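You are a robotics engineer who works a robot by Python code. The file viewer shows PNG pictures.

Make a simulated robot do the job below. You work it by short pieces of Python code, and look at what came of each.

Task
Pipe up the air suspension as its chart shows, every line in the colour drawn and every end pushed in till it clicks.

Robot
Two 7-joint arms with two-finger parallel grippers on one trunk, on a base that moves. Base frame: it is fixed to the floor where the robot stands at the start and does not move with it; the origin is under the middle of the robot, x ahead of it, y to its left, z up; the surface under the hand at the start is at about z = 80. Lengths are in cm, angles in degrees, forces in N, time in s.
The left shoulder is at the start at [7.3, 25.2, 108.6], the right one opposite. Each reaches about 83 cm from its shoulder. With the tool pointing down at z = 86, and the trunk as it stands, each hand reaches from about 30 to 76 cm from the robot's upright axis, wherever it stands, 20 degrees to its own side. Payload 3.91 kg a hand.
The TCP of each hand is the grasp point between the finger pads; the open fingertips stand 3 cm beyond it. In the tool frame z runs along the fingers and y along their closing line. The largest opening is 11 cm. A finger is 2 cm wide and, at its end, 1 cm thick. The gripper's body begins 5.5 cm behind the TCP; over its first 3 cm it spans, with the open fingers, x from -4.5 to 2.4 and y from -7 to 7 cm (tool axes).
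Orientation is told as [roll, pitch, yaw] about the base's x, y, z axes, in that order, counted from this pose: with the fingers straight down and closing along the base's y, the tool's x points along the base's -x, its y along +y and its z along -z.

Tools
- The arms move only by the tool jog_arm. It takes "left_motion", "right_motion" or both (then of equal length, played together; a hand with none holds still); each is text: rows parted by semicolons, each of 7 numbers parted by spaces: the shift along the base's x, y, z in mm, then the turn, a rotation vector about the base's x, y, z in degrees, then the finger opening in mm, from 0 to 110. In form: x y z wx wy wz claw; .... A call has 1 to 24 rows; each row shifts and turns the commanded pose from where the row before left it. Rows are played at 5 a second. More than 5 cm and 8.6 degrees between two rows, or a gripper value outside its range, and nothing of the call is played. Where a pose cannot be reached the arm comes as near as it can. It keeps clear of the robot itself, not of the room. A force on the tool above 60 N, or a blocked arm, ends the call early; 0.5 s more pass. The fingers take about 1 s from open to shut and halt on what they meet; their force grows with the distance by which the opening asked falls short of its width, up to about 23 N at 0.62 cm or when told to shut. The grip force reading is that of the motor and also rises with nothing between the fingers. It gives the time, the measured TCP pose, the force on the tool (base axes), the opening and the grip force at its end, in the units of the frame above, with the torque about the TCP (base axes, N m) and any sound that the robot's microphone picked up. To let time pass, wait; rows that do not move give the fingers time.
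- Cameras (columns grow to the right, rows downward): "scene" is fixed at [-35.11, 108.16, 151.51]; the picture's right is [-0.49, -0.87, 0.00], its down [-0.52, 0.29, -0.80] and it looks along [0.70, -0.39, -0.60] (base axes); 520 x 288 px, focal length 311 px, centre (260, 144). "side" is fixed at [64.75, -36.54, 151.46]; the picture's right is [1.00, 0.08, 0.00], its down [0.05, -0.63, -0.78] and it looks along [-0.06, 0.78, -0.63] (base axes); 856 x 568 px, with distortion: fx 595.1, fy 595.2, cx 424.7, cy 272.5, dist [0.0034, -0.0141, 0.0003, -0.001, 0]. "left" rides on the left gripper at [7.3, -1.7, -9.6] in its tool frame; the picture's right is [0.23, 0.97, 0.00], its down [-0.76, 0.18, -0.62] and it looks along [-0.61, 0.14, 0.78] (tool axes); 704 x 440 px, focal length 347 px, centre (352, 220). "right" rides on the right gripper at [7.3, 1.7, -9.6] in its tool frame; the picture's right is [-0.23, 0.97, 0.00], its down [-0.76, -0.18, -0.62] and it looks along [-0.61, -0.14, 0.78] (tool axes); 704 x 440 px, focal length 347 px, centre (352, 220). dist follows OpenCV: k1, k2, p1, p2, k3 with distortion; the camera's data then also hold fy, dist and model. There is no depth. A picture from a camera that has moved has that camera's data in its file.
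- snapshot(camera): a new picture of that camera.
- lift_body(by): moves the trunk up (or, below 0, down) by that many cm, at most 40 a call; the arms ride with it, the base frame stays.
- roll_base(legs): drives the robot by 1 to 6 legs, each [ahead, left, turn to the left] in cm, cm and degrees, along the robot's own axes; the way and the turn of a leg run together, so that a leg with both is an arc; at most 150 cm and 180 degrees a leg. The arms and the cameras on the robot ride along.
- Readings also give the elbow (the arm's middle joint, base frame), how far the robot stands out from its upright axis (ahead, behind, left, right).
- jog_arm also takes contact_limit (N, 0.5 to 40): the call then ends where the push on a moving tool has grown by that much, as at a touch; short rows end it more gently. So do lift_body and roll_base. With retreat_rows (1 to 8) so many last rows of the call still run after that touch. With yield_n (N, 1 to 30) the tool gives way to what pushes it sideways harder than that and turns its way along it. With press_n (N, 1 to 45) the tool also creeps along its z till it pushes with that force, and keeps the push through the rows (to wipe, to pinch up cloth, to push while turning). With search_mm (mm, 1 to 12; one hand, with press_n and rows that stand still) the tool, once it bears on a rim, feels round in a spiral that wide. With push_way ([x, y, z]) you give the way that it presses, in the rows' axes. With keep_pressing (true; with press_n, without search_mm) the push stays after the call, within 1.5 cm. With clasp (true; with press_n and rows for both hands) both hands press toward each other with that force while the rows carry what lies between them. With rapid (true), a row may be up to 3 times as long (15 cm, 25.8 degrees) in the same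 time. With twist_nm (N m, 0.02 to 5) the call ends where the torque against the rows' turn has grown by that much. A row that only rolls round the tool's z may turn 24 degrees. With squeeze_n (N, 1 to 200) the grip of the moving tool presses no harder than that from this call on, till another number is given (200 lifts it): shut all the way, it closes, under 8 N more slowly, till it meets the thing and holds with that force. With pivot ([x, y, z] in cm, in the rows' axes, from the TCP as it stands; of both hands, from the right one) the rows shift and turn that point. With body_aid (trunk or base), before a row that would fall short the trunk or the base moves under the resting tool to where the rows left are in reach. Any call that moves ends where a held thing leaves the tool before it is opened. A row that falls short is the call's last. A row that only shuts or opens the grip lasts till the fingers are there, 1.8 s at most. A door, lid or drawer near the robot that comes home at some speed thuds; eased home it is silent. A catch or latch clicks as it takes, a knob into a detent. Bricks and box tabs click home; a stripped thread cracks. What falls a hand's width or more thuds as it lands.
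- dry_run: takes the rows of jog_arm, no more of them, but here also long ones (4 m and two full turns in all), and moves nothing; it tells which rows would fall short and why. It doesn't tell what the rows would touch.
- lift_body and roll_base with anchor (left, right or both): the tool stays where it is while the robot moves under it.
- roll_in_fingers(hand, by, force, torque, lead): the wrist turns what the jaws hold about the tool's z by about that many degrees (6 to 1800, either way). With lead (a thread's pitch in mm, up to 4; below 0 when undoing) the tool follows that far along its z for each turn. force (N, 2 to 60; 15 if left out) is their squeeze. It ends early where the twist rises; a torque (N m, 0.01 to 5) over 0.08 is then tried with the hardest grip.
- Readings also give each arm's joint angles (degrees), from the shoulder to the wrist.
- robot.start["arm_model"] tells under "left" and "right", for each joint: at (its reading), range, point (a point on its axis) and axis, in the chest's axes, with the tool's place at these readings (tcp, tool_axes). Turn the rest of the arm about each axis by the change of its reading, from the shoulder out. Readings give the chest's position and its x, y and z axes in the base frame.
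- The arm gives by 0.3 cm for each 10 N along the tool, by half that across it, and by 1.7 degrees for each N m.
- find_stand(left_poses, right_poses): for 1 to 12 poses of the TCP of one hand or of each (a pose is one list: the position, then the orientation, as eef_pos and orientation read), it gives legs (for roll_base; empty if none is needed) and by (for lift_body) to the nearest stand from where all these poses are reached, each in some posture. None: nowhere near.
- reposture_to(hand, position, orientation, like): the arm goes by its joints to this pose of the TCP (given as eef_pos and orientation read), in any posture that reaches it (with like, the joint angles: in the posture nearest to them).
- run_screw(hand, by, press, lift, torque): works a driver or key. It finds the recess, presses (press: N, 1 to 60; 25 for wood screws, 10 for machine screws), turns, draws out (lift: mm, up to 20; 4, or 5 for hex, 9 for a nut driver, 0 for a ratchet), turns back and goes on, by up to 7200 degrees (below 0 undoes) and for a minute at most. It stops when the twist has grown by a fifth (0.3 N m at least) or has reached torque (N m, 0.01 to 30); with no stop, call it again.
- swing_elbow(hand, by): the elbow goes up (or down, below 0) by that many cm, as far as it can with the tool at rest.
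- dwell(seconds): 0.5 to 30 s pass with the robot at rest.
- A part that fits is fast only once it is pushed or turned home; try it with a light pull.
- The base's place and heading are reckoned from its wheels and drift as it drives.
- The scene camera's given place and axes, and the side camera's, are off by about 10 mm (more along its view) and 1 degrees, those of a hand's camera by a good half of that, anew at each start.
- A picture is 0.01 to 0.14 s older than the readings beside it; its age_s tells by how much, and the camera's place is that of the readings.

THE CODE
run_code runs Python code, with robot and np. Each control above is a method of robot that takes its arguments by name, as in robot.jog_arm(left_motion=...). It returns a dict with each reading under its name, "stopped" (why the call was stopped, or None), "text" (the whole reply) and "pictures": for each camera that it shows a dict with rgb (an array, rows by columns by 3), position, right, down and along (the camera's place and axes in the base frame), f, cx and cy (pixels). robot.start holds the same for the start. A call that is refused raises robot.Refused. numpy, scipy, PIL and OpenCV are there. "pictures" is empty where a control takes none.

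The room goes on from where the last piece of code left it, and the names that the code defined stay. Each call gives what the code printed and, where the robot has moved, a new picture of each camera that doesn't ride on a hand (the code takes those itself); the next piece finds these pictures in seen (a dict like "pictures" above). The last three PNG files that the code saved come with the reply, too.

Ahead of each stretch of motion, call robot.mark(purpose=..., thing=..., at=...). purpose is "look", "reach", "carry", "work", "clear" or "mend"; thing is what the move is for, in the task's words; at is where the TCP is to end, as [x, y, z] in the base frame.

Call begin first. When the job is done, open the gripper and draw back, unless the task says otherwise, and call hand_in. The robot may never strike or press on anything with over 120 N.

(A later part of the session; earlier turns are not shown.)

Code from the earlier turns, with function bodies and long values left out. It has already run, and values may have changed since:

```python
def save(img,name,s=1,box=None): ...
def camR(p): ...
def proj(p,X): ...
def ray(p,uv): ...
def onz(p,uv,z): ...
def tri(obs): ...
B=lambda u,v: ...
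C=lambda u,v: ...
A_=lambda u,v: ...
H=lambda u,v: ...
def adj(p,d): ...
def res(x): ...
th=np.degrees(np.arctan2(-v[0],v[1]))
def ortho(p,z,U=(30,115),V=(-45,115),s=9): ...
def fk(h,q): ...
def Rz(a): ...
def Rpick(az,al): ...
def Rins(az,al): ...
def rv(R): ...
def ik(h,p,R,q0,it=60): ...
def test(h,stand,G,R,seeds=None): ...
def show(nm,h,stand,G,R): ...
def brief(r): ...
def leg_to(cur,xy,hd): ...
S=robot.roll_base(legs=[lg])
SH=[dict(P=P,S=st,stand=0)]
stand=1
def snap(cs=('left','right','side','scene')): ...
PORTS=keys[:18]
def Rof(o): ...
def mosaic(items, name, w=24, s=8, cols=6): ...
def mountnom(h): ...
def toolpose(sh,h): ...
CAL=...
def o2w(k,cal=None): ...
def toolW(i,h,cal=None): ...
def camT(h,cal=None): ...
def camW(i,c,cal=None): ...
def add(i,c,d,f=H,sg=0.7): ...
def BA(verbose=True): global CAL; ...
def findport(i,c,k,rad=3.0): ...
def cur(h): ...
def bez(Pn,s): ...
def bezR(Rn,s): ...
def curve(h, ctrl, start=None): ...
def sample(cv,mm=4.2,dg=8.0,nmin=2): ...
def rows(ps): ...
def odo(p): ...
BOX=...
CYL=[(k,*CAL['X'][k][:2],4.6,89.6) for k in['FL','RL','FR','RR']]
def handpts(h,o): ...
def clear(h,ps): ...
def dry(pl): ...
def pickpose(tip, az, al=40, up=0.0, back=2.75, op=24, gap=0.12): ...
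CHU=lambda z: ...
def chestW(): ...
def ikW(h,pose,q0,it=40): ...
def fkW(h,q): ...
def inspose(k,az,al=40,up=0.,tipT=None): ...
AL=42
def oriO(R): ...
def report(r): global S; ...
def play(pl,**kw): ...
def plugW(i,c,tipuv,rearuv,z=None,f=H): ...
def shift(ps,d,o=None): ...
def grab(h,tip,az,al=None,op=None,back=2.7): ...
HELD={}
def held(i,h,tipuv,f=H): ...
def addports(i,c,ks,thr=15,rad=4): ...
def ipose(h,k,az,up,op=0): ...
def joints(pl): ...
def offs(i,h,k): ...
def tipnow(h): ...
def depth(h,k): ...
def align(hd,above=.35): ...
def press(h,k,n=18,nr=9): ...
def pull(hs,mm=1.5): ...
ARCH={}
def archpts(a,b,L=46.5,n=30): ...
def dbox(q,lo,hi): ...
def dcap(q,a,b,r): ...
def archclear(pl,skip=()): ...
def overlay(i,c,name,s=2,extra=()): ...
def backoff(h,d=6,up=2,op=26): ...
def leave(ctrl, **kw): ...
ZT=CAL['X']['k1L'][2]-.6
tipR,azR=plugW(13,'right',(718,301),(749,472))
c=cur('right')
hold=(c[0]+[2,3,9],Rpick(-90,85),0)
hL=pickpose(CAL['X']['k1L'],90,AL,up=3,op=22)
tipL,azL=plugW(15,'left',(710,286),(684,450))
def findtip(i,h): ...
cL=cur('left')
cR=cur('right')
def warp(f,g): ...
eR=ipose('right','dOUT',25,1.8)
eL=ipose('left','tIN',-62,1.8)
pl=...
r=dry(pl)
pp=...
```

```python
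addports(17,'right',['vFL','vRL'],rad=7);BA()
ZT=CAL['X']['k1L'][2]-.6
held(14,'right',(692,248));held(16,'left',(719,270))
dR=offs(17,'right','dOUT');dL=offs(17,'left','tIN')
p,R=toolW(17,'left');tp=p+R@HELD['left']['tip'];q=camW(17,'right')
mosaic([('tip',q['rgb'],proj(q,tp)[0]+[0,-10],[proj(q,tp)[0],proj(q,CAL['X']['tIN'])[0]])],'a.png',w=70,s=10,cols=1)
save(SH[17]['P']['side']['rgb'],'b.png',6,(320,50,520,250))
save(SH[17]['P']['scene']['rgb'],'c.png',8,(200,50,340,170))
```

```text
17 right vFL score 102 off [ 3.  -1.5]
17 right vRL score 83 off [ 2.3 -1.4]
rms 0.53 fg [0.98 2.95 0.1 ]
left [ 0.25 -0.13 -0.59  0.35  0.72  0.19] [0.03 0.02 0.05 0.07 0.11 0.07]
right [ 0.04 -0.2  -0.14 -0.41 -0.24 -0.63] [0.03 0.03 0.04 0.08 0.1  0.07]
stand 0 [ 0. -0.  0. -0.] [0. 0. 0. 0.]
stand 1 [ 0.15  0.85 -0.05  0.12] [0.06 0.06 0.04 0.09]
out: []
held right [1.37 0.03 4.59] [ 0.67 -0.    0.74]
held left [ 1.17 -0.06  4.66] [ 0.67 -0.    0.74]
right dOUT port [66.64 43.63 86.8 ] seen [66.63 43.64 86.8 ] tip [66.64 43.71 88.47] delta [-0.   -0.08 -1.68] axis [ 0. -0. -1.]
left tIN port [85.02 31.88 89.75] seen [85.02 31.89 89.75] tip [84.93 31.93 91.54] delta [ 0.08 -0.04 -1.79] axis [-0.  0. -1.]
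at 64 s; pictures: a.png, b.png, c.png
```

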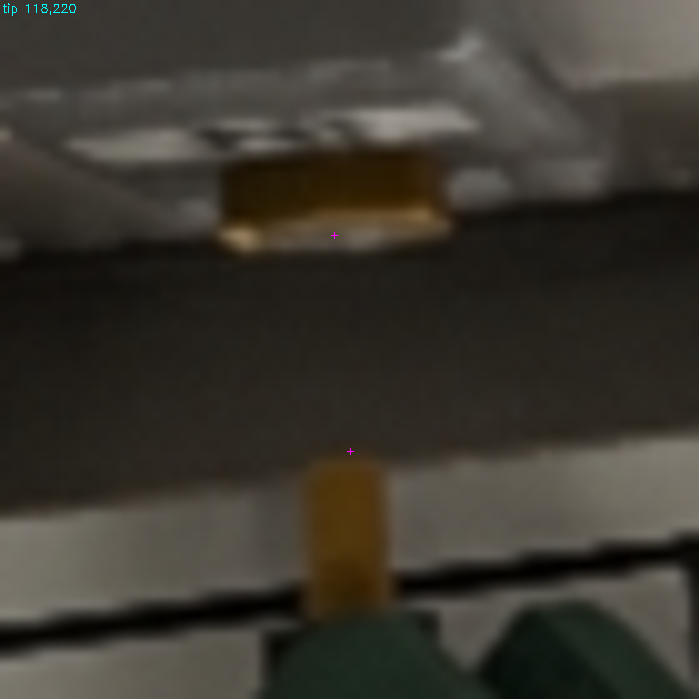

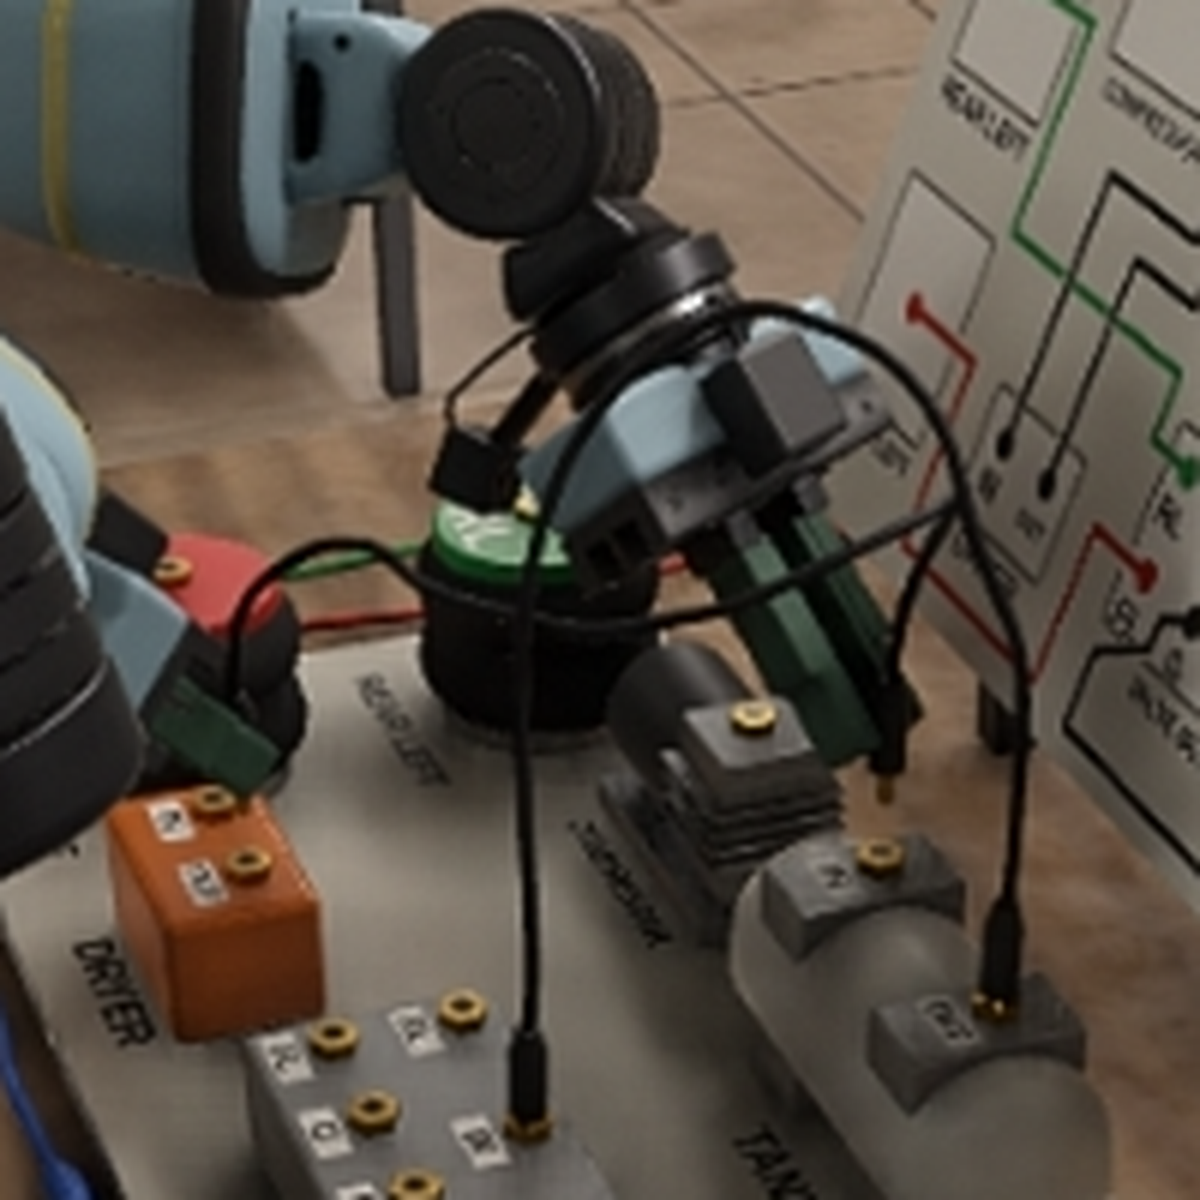

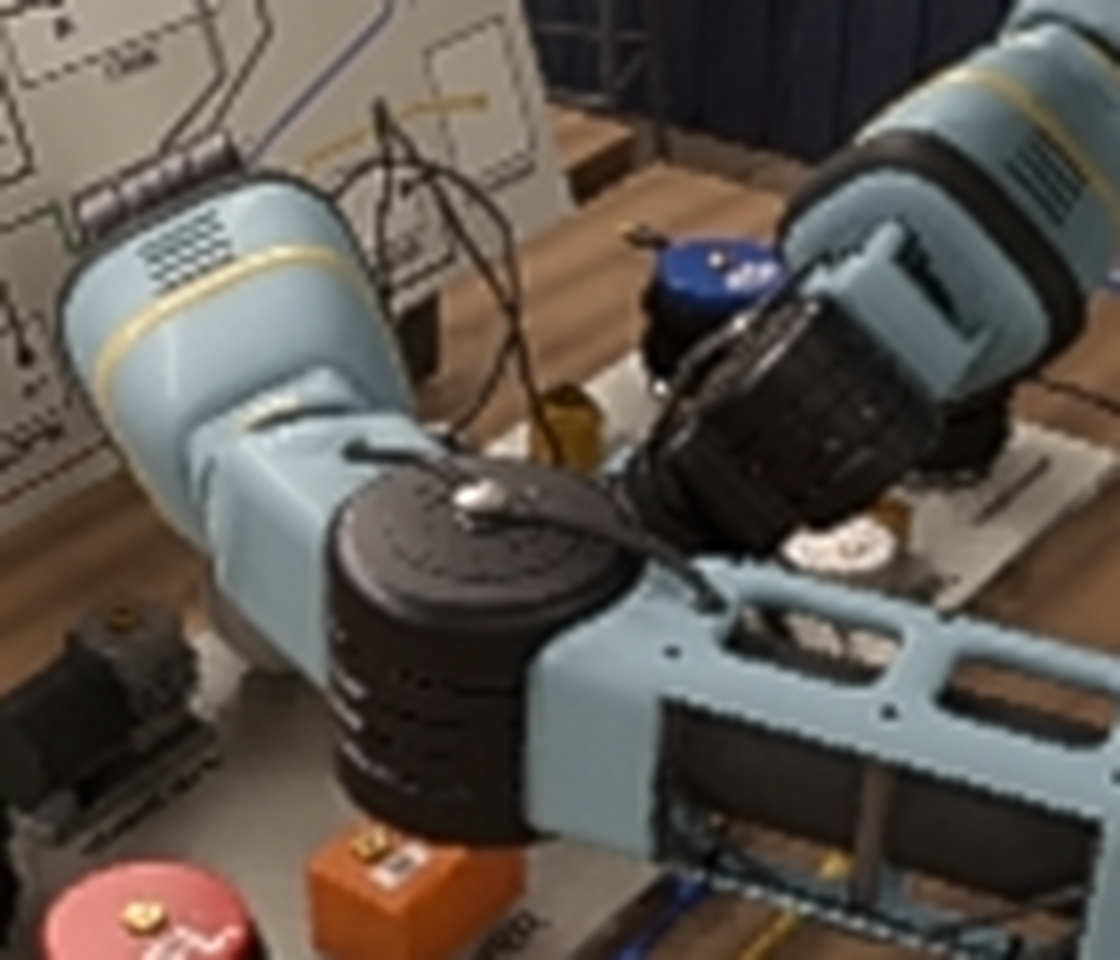

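```python
def seat(h,k,n=22,nr=12):
    robot.mark(purpose='work',thing=f'push the line end into {NAME[k]}',at=odo(cur(h)[0]-[0,0,tipnow(h)[2]-CAL['X'][k][2]+1.35]))
    r=press(h,k,n,nr);ok='snap' in r['text']
    print('  SNAP' if ok else '  NO SNAP');return ok
def tug(hs,f=5):
    A,_=o2w(stand);m={h:min(18,max(0,(S[h+'_wrist_force'][2]+f)/1.7)) for h in hs}
    robot.mark(purpose='work',thing='light pull on the clicked line ends',at=odo(cur(hs[0])[0]))
    r=robot.jog_arm(**{h+'_motion':'; '.join([f'0 0 {m[h]/3:.2f} 0 0 0 0']*3+['0 0 0 0 0 0 0']*2) for h in hs});report(r)
    print('  mean F',[r.get(h+'_mean force') for h in hs]);return r
NAME=dict(FL='the front left spring',RL='the rear left spring',FR='the front right spring',RR='the rear right spring',dIN='dryer IN',dOUT='dryer OUT',comp='the compressor',tIN='tank IN',tOUT='tank OUT',gauge='the gauge',sil='the silencer',**{k:'valve block '+k[1:] for k in PORTS if k[0]=='v'})
robot.mark(purpose='carry',thing='black line to tank IN and dryer OUT',at=odo(cur('left')[0]+dL+[0,0,.3]))
align({'right':dR,'left':dL},.3)
if seat('left','tIN'):
    tug(['left']);depth('left','tIN')
    if seat('right','dOUT'):
        tug(['right']);depth('right','dOUT')
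pp=snap();save(pp['right']['rgb'],'r.png',2);save(pp['left']['rgb'],'l.png',2)
```

```text
t 65.0 stopped: None ["left joints allow a turn about the tool's z of: [140.0, -220.0]", "right joints allow a turn about the tool's z of: [140.0, -60.0]"]
  left [84.02 33.93 94.24] F [-0.22  0.98 -0.1 ] w 1.19 g 23.2 q [120  19 -89  54 110 -54 -33]
  right [64.85 42.69 91.48] F [-0.66 -0.25 -0.8 ] w 1.16 g 22.4 q [ 133   -4 -108   92   57  -60   85]
t 67.6 stopped: None ["left joints allow a turn about the tool's z of: [140.0, -220.0]", 'heard: snap']
  left [83.92 33.97 92.73] F [-3.96  4.11 22.5 ] w 1.18 g 23.2 q [117  20 -88  55 110 -51 -35]
  right [64.62 42.63 91.54] F [ 0.27 -0.12 -0.8 ] w 1.16 g 22.7 q [ 133   -4 -108   92   57  -60   85]
  tip - port tIN [-0.04 -0.02 -1.21]
  mean F [-3.76, 1.13, 13.08]
  SNAP
t 68.7 stopped: None ["left joints allow a turn about the tool's z of: [140.0, -220.0]"]
  left [83.98 33.86 92.6 ] F [-1.97  1.23  0.4 ] w 1.18 g 22.9 q [118  19 -88  55 109 -53 -34]
  right [64.8  42.54 91.54] F [-0.15  0.4  -1.1 ] w 1.16 g 22.9 q [ 133   -4 -108   92   57  -60   85]
  mean F [[-2.1, 1.32, 0.08]]
  tip - port tIN [-0.05 -0.06 -1.4 ]
t 71.3 stopped: None ["right joints allow a turn about the tool's z of: [140.0, -60.0]", 'heard: snap']
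  left [83.96 33.84 92.61] F [ 1.34  2.47 -2.4 ] w 1.18 g 22.5 q [118  19 -88  54 109 -53 -34]
  right [64.62 42.79 89.71] F [-2.23 -1.51 21.3 ] w 1.15 g 23.0 q [ 130   -5 -109   92   53  -60   88]
  tip - port dOUT [-0.06  0.13 -1.35]
  mean F [-1.29, -0.88, 13.18]
  SNAP
t 72.4 stopped: None ["right joints allow a turn about the tool's z of: [140.0, -60.0]"]
  left [83.98 33.85 92.61] F [-1.72  2.98 -0.7 ] w 1.18 g 23.2 q [118  19 -88  55 109 -53 -34]
  right [64.72 42.8  89.66] F [-1.41  1.74 -8.6 ] w 1.15 g 22.9 q [ 131   -5 -108   91   55  -61   86]
  mean F [[-1.01, 1.68, -8.07]]
  tip - port dOUT [-0.08  0.05 -1.47]
shot 18
at 72 s; pictures: scene, side, r.png, l.png
```

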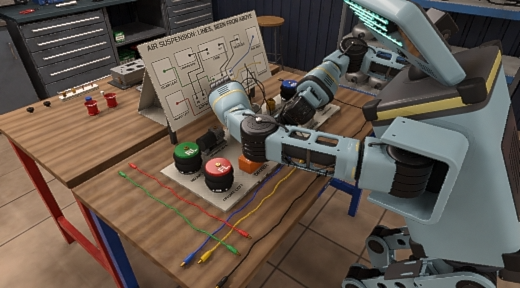

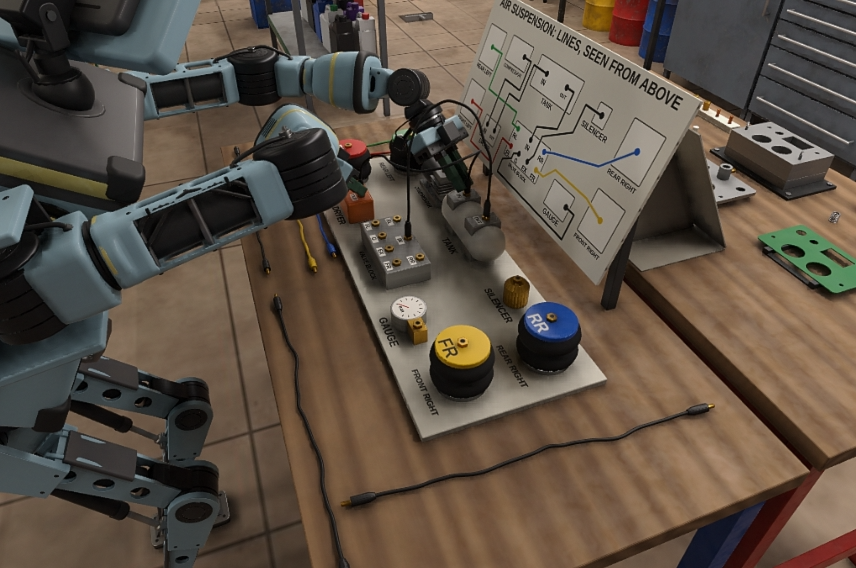

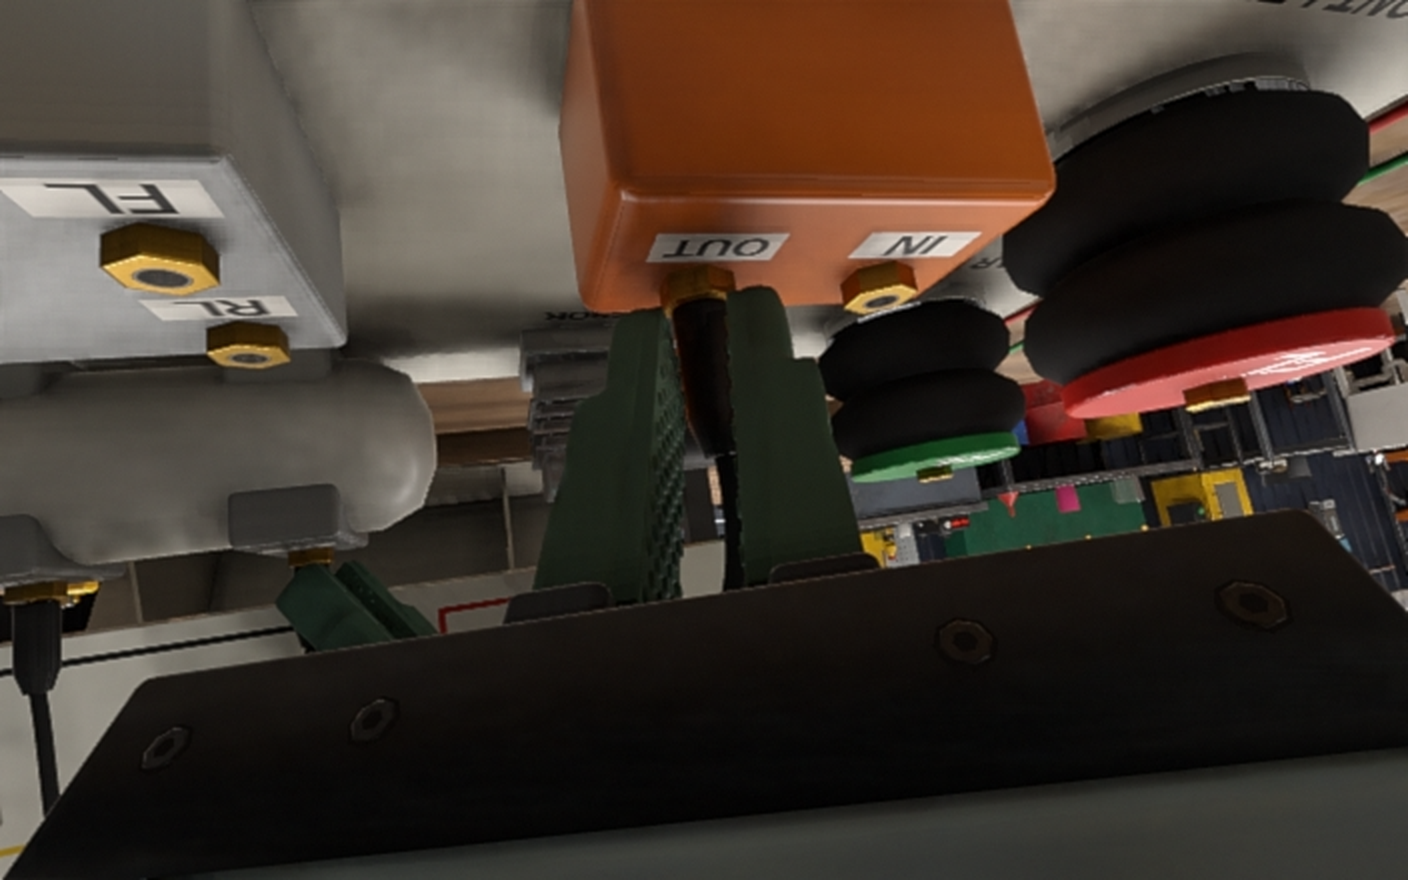

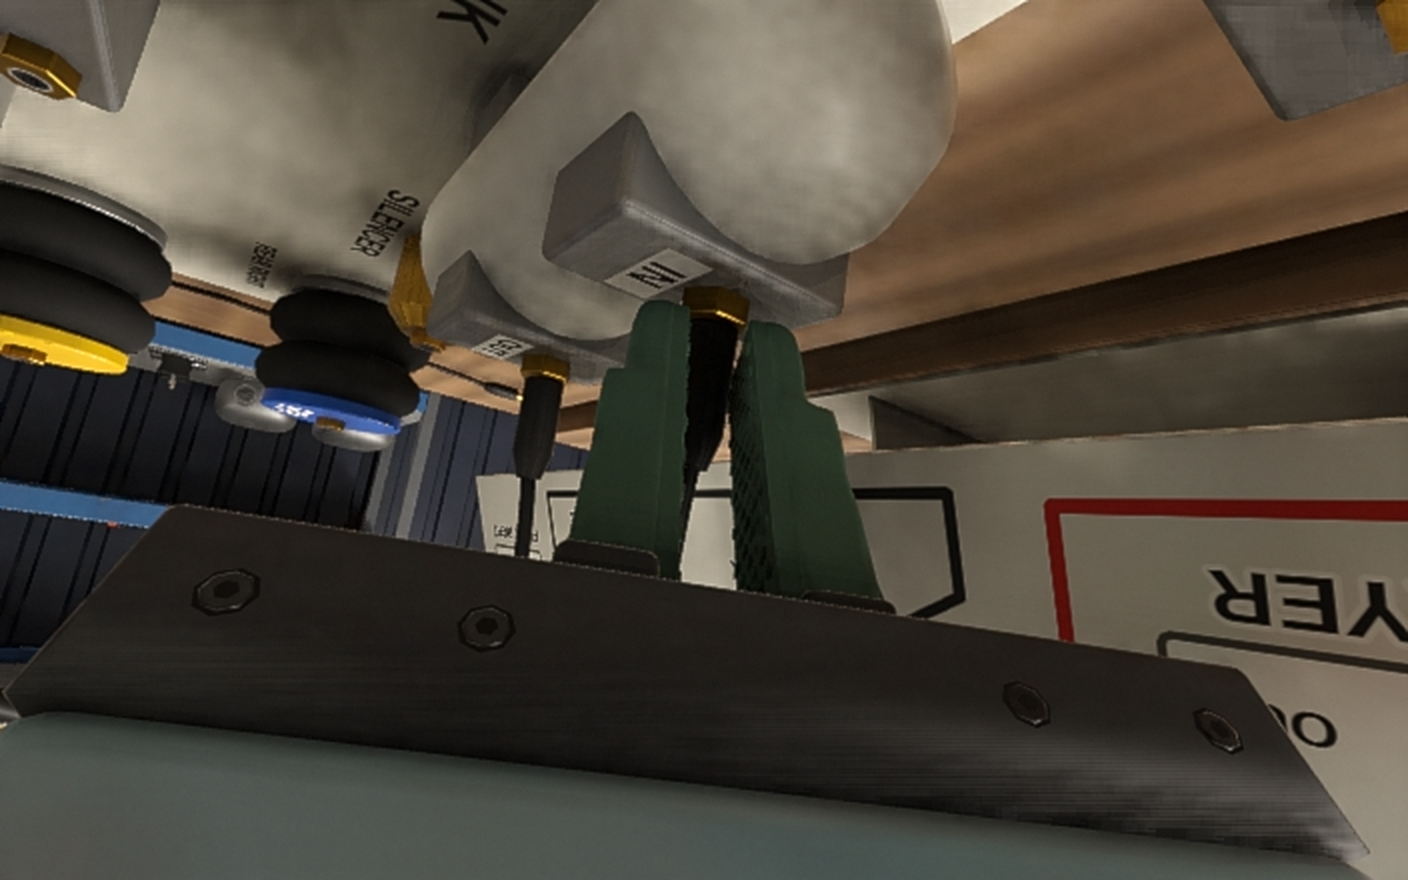

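```python
r=robot.jog_arm(left_motion='0 0 3.5 0 0 0 0; 0 0 0 0 0 0 0; 0 0 0 0 0 0 0');report(r);print(r['left_mean force']);depth('left','tIN')
ARCH['A2']=archpts('dOUT','tIN')
FUT=np.zeros(3)
def baseW():
    A,b=o2w(stand);x,y,hd=S['robot x, y, heading'];return (A@np.array([x,y,0])+b)[:2],hd-th+CAL['st'][stand][3]
def chestW():
    A,b=o2w(stand);return A@np.array(S['chest position'])+b+FUT,A@np.array(S['chest axes']).T
def sdist(W):
    ds=[]
    for n,u0,u1,v0,v1,z in BOX: ds.append((dbox(W,[u0,v0,0],[u1,v1,z]),n))
    for n,u,v_,r,z in CYL:
        d=np.c_[np.hypot(W[:,0]-u,W[:,1]-v_)-r,W[:,2]-z];ds.append((np.linalg.norm(np.maximum(d,0),axis=1)+np.minimum(d.max(1),0),n))
    d=np.c_[np.maximum(-4-W[:,1],W[:,1]-58),(CHU(W[:,2])-W[:,0])*.94];ds.append((np.linalg.norm(np.maximum(d,0),axis=1)+np.minimum(d.max(1),0),'chart'))
    return ds
def foreclear(pts):
    t=np.array([0,.2,.35,.5,.65,.8,1.]);rad=np.array([7.5,6,7.5,8,8,7,4.5]);W=pts[3]+t[:,None]*(pts[5]-pts[3])
    return min((round(float((d-rad).min()),1),n) for d,n in sdist(W))
def probe(nm,h,pose,q0=[125,20,-105,100,90,-80,20]):
    q,e,m,pts=ikW(h,pose,q0,60);c=clear(h,[pose]);c=min((v[0],k,v[1]) for k,v in c.items() if k!='fing')
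    print(f'{nm:10s}',h[0],np.round(q).astype(int),'err',round(e,1),'marg',round(m),'elb',np.round(pts[3]),'fore',foreclear(pts),c)
b0=baseW();print(b0)
cs=camW(0,'side');k5F,az5F=plugW(0,'side',(1453,437),(1374,457),f=C);k5N,az5N=plugW(0,'side',(333,733),(438,708),f=C)
for st_ in [(17,-3),(17,-9),(19,3)]:
    FUT=np.r_[np.array(st_)-b0[0],0];print(st_)
    probe('F','right',pickpose(k5F,az5F,AL),[110,30,-90,60,30,-40,-110])
    for al in [42,52]:probe(f'N{al}','left',pickpose(k5N,az5N,al))
    probe('sil','right',inspose('sil',45,42));probe('vEX','left',inspose('vEX',-10,52))
FUT=np.zeros(3)
```

```text
t 73.1 stopped: None ["left joints allow a turn about the tool's z of: [140.0, -220.0]"]
  left [84.01 33.84 92.64] F [-3.43  0.9  -6.7 ] w 1.18 g 22.6 q [118  19 -88  54 109 -54 -34]
  right [64.85 42.74 89.82] F [-2.46  1.12 -9.2 ] w 1.15 g 22.5 q [ 131   -5 -108   91   56  -61   86]
[-3.39, -0.27, -6.83]
  tip - port tIN [-0.05 -0.04 -1.38]
(array([11.53, 28.09]), np.float64(-0.25080912351842005))
plug [101.42 -22.1   80.7 ] len 4.39 az -4.8
plug [ 46.67 -18.13  80.7 ] len 4.5 az 174.3
(17, -3)
F          r [ 107   15  -88   48   43  -46 -124] err 0.0 marg 38 elb [ 56. -34. 101.] fore (7.9, 'RR') (3.1, 'body', 'board')
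N42        l [ 103  -18  -90   54  118 -102   71] err 0.0 marg 5 elb [54.  8. 99.] fore (0.6, 'FR') (2.6, 'body', 'board')
N52        l [106 -15 -91  65 113 -96  77] err 0.0 marg 8 elb [ 55.  10. 101.] fore (2.9, 'FR') (4.2, 'body', 'board')
sil        r [107   3 -75  67  59 -57  19] err 0.0 marg 26 elb [ 57. -27. 102.] fore (6.0, 'FR') (1.0, 'cam', 'FR')
vEX        l [ 88  78 -72 141  28 -59  68] err 0.0 marg 3 elb [ 33.  54. 104.] fore (14.3, 'table') (6.8, 'body', 'valve')
(17, -9)
F          r [ 107    6  -86   41   40  -48 -122] err 0.0 marg 29 elb [ 57. -35. 101.] fore (7.9, 'RR') (3.1, 'body', 'board')
N42        l [105  -6 -92  71 121 -99  74] err 0.0 marg 16 elb [56.  9. 99.] fore (0.2, 'FR') (2.6, 'body', 'board')
N52        l [108  -4 -93  80 115 -93  79] err 0.0 marg 19 elb [ 56.  11. 101.] fore (2.6, 'FR') (4.2, 'body', 'board')
sil        r [110  -8 -77  55  60 -54  18] err 0.0 marg 15 elb [ 56. -27. 103.] fore (6.5, 'FR') (1.0, 'cam', 'FR')
vEX        l [ 87  89 -72 137  33 -45  63] err 0.0 marg 7 elb [ 28.  49. 107.] fore (15.5, 'table') (6.8, 'body', 'valve')
(19, 3)
F          r [ 107   26  -89   60   42  -46 -123] err 0.0 marg 49 elb [ 56. -35. 101.] fore (7.9, 'RR') (3.1, 'body', 'board')
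N42        l [ 101  -23  -88   39  115 -104   69] err 11.4 marg 0 elb [54. 12. 99.] fore (-2.0, 'FR') (2.6, 'body', 'board')
N52        l [104 -23 -90  51 110 -98  75] err 6.0 marg 0 elb [ 55.  12. 100.] fore (1.1, 'FR') (4.2, 'body', 'board')
sil        r [105  14 -74  82  59 -60  21] err 0.0 marg 37 elb [ 58. -28. 101.] fore (5.7, 'FR') (1.0, 'cam', 'FR')
vEX        l [ 89  67 -74 144  23 -74  74] err 2.9 marg 0 elb [ 40.  58. 101.] fore (13.0, 'table') (6.8, 'body', 'valve')
at 73 s; pictures: scene, side
```

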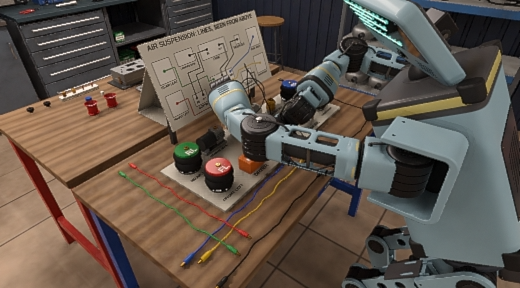

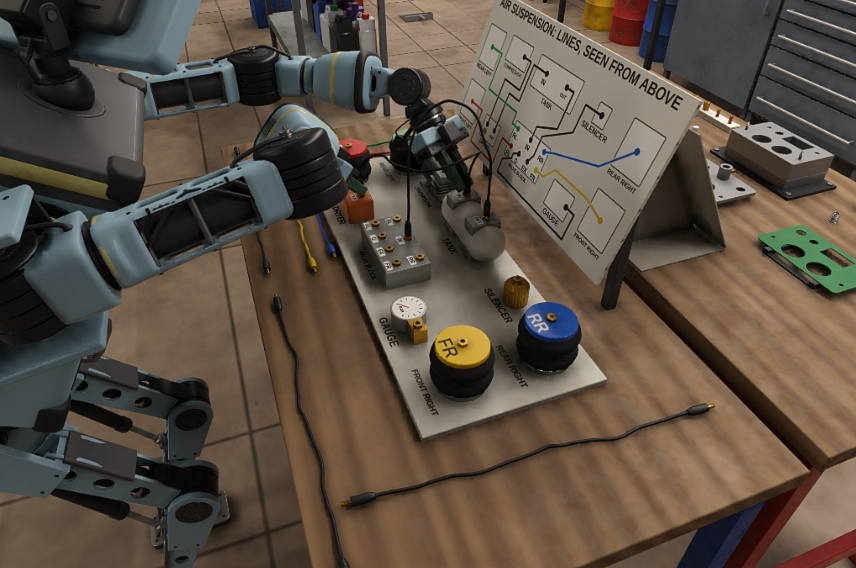

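```python
def archclear(pl,skip=(),q0=None):
    for h,ps in pl.items():
        q=np.array(S[h+'_joint angles']) if q0 is None else q0[h];out={};mm=(99,);ee=0;q2=0;t,M=mountnom(h);fc=(99,)
        for j,ps_ in enumerate(ps):
            p,R,o=ps_;q,e,m,pts=ikW(h,ps_,q,12);mm=min(mm,(round(m),j));ee=max(ee,e);q2=max(q2,q[1]);y=max(o,12)/20+1.6;fc=min(fc,foreclear(pts)+(j,))
            for nm,W in ARCH.items():
                L=(W-p)@R
                ds={'body':dbox(L,[-4.5,-7,-8.5],[2.4,7,-5.5]),'cam':dcap(L,t-M[:,2]*1.2,t-M[:,2]*1.2,3.),'wrist':dcap(L,[0,0,-11],[0,0,-19],4.5),'fore':dcap(W,pts[5]+.2*(pts[3]-pts[5]),pts[3],7.5)}
                if nm not in skip: ds['fing']=dbox(L,[-1,-y,-5.5],[1,y,3])
                k=min(ds,key=lambda k:ds[k].min());v_=(round(float(ds[k].min()),1),k,j)
                if nm not in out or v_<out[nm]:out[nm]=v_
        print(h,'q',np.round(q).astype(int),'margin',mm,'q2max',round(q2),'err',round(ee,1),'fore',fc,{k:v for k,v in out.items() if v[0]<6})
sL=(np.array([44,24,96.]),Rpick(174,68),24);sR=(np.array([52,-6,100.]),Rpick(-80,80),24)
cl=curve('left',[backoff('left',24,3),(np.array([52,62,104.]),Rins(-40,10),24),(np.array([44,45,100.]),Rpick(174,85),24),sL],start=shift(cur('left'),[0,0,0],26))
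cr=curve('right',[backoff('right',16,4),(np.array([48,20,101.]),Rins(50,10),24),sR],start=shift(cur('right'),[0,0,0],26))
pl=sample({'left':cl,'right':warp(cr,lambda s:min(1,s*1.25))})
dry(pl);archclear(pl,skip=['A2']);print([round(np.linalg.norm(a[0]-b[0])) for a,b in zip(pl['left'],pl['right'])])
```

```text
left 21 rows {'fing': (0.1, 'tank', 0), 'body': (4.5, 'chart', 0), 'cam': (5.1, 'comp', 0), 'wrist': (10.4, 'comp', 0)}
right 21 rows {'fing': (0.3, 'dryer', 0), 'body': (6.7, 'dryer', 0), 'cam': (9.5, 'table', 0), 'wrist': (13.2, 'dryer', 0)}
every row is in reach
left q [127   7 -88 104 119 -91  92] margin (15, 13) q2max 61 err 0.0 fore (8.7, 'FL', 1) {'A2': (-0.1, 'fore', 0)}
right q [ 136   67  -88  125   97 -107  -43] margin (8, 17) q2max 67 err 0.0 fore (15.1, 'FR', 4) {'A2': (2.7, 'body', 0)}
[21, 21, 20, 19, 20, 21, 23, 26, 28, 31, 34, 36, 38, 40, 42, 43, 45, 44, 41, 37, 33, 31]
at 73 s; pictures: scene, side
```

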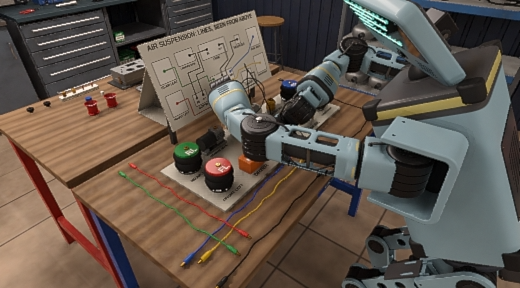

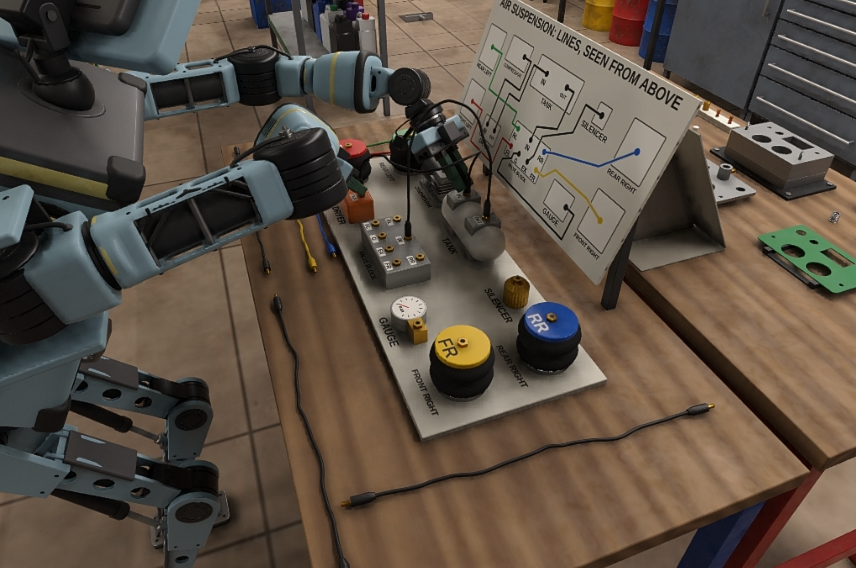

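```python
def release(hs,op=26):
    robot.mark(purpose='clear',thing='let go of the line ends',at=odo(cur(hs[0])[0]))
    return play({h:[cur(h),shift(cur(h),[0,0,0],op)] for h in hs})
def drive(U,V,hd=0.):
    global stand
    A,b=o2w(stand);xy=(A.T@(np.array([U,V,0.])-b))[:2];lg=leg_to(S['robot x, y, heading'],xy,th+hd-CAL['st'][stand][3])
    if abs(lg[2])<.7: lg[2]=0.
    r=robot.roll_base(legs=[lg]);CAL['st'][stand+1]=CAL['st'][stand].copy();stand+=1;report(r);print(baseW());return r
sL=(np.array([44,26,96.]),Rpick(174,68),24);sR=(np.array([57,-2,100.]),Rpick(-80,80),24)
release(['left','right'])
cl=curve('left',[backoff('left',24,3),(np.array([52,62,104.]),Rins(-40,10),24),(np.array([44,45,100.]),Rpick(174,85),24),sL])
cr=curve('right',[backoff('right',16,4),(np.array([50,20,101.]),Rins(50,10),24),sR])
pl=sample({'left':cl,'right':warp(cr,lambda s:min(1,s*1.25))})
r=dry(pl);archclear(pl,skip=['A2'])
robot.mark(purpose='reach',thing='near end of the black line for the silencer',at=odo(pickpose(k5N,az5N,55)[0]))
if 'every row' in r['text']:
    play(pl);pp=snap();overlay(len(SH)-1,'side','a.png');overlay(len(SH)-1,'scene','b.png',3)
```

```text
t 74.5 stopped: None ["left joints allow a turn about the tool's z of: [140.0, -220.0]", "right joints allow a turn about the tool's z of: [140.0, -60.0]"]
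  left [84.   33.79 92.65] F [ 0.35  0.28 -0.4 ] w 2.63 g 0.0 q [118  18 -88  54 109 -54 -34]
  right [64.89 42.73 89.85] F [ 0.04  0.09 -0.1 ] w 2.57 g 0.1 q [ 131   -5 -108   91   56  -61   86]
left 20 rows {'fing': (0.1, 'tank', 0), 'body': (4.6, 'chart', 0), 'cam': (5.1, 'comp', 0), 'wrist': (10.4, 'comp', 0)}
right 20 rows {'fing': (0.3, 'dryer', 0), 'body': (6.7, 'dryer', 0), 'cam': (9.5, 'table', 0), 'wrist': (13.1, 'dryer', 0)}
every row is in reach
left q [127  11 -88 108 119 -91  92] margin (14, 13) q2max 62 err 0.0 fore (8.7, 'FL', 1) {'A2': (-0.1, 'fore', 0)}
right q [ 138   56  -93  116   97 -104  -41] margin (11, 16) q2max 56 err 0.0 fore (15.1, 'FR', 3) {'A2': (2.6, 'body', 0)}
t 79.0 stopped: None ["left joints allow a turn about the tool's z of: [270.0, -110.0]", "right joints allow a turn about the tool's z of: [220.0, -130.0]"]
  left [43.88 26.15 96.29] F [-0.7   0.65 -0.1 ] w 2.41 g 0.0 q [137  10 -97 108 126 -82  87]
  right [ 56.81  -2.21 100.37] F [-0.4  -0.15  0.  ] w 2.44 g 0.0 q [ 148   56 -106  116  100  -97  -43]
shot 19
at 79 s; pictures: scene, side, a.png, b.png
```

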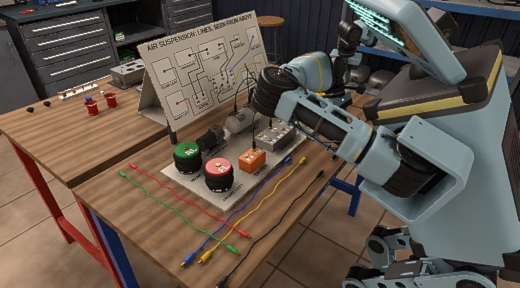

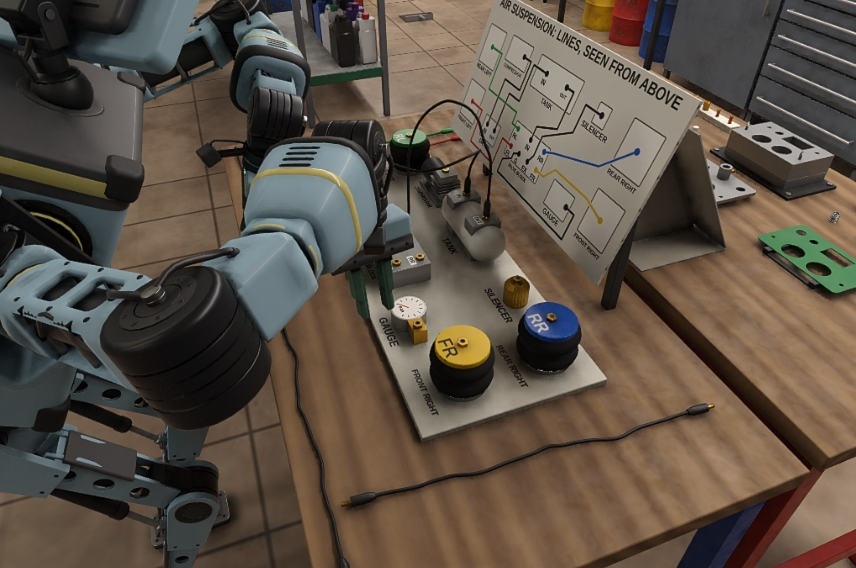

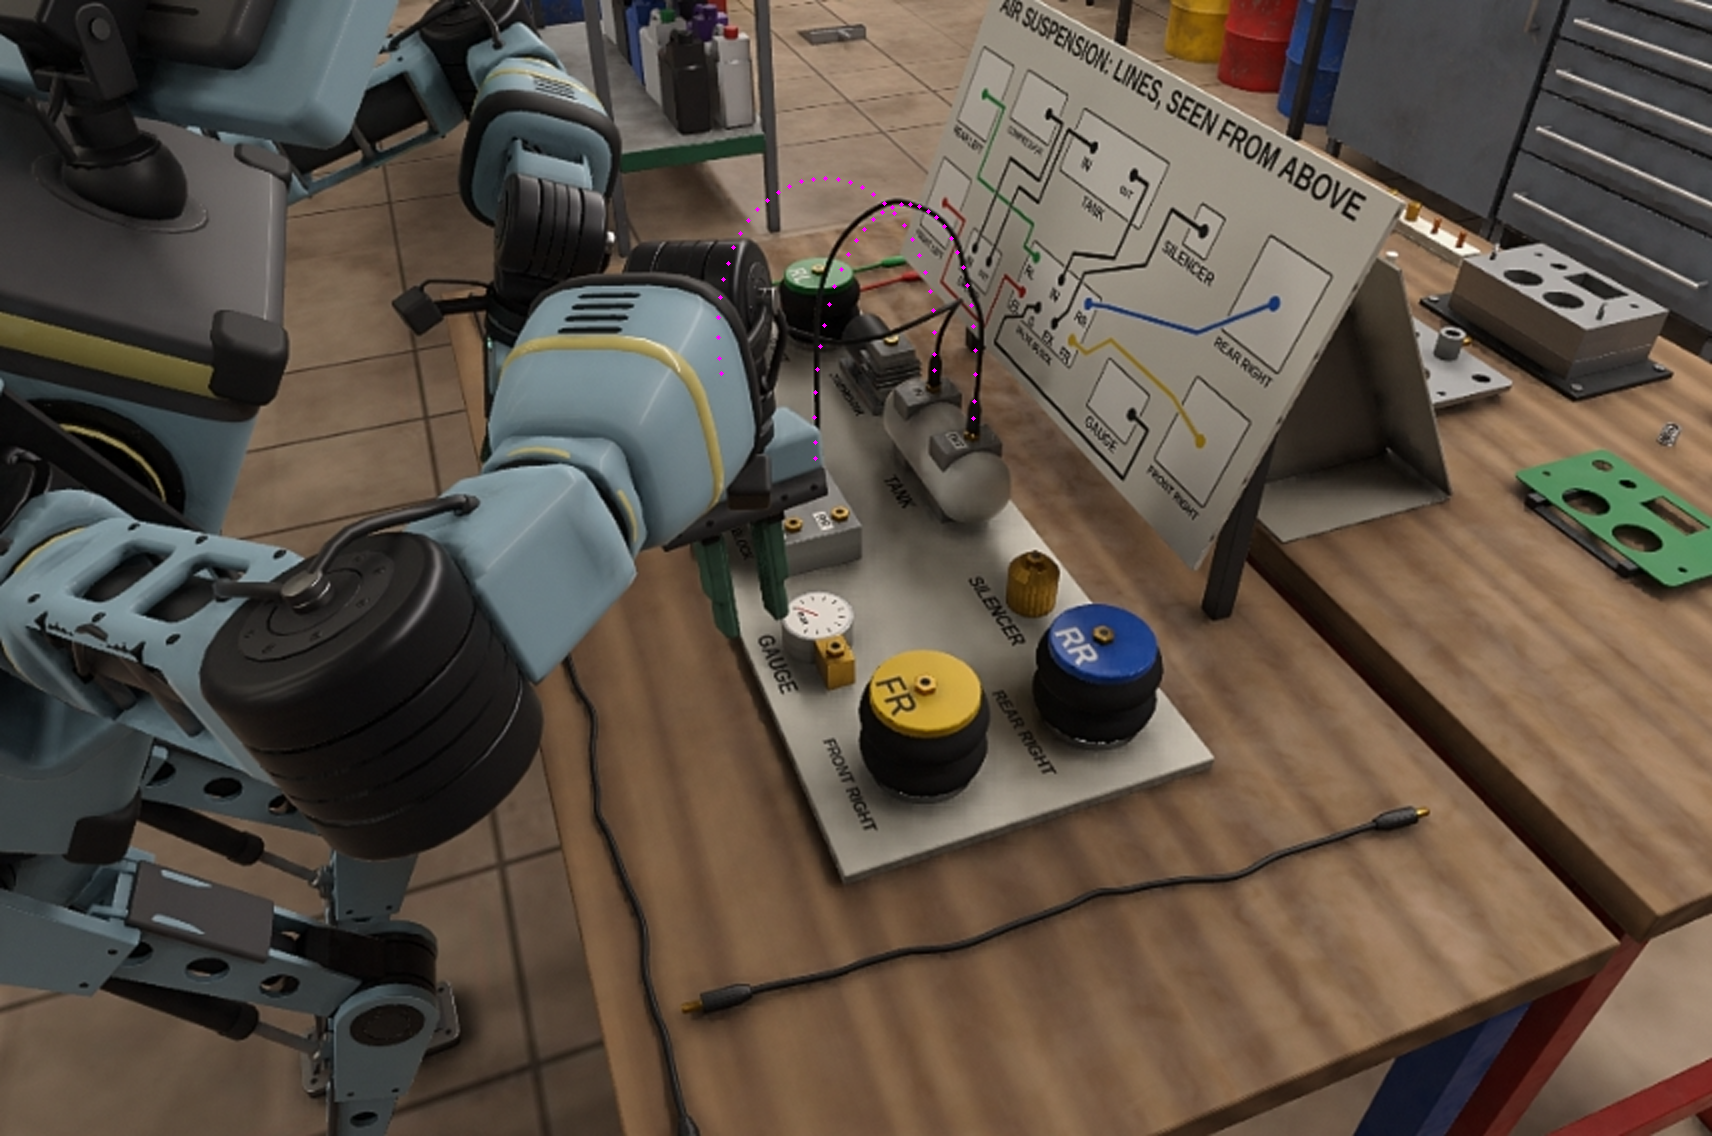

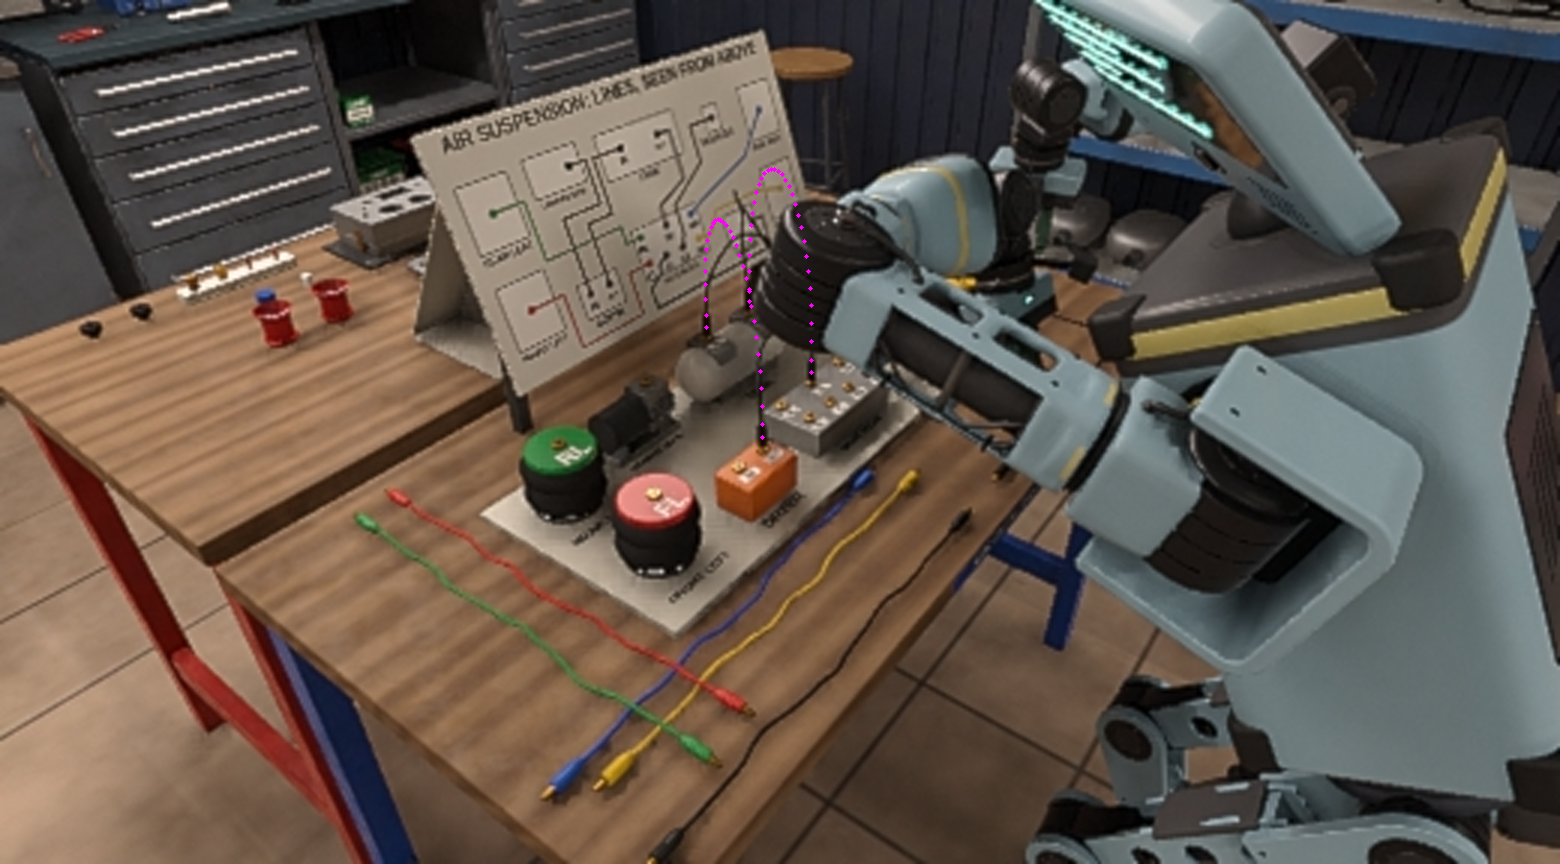

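```python
drive(15,-8)
pp=snap();save(pp['left']['rgb'],'l.png',2)
save(pp['side']['rgb'],'b.png',6,(320,70,520,270))
save(pp['scene']['rgb'],'c.png',10,(200,50,310,175))
```

```text
t 82.7 stopped: None []
  left [47.24 -9.13 96.38] F [-0.46  0.21 -1.1 ] w 2.41 g 0.0 q [137  10 -97 108 126 -82  87]
  right [ 59.91 -37.46 100.3 ] F [-0.32  0.26  0.4 ] w 2.44 g 0.1 q [ 148   56 -106  116  100  -97  -43]
(array([14.77, -7.46]), np.float64(-0.5508091235184207))
shot 20
at 83 s; pictures: scene, side, l.png, b.png, c.png
```

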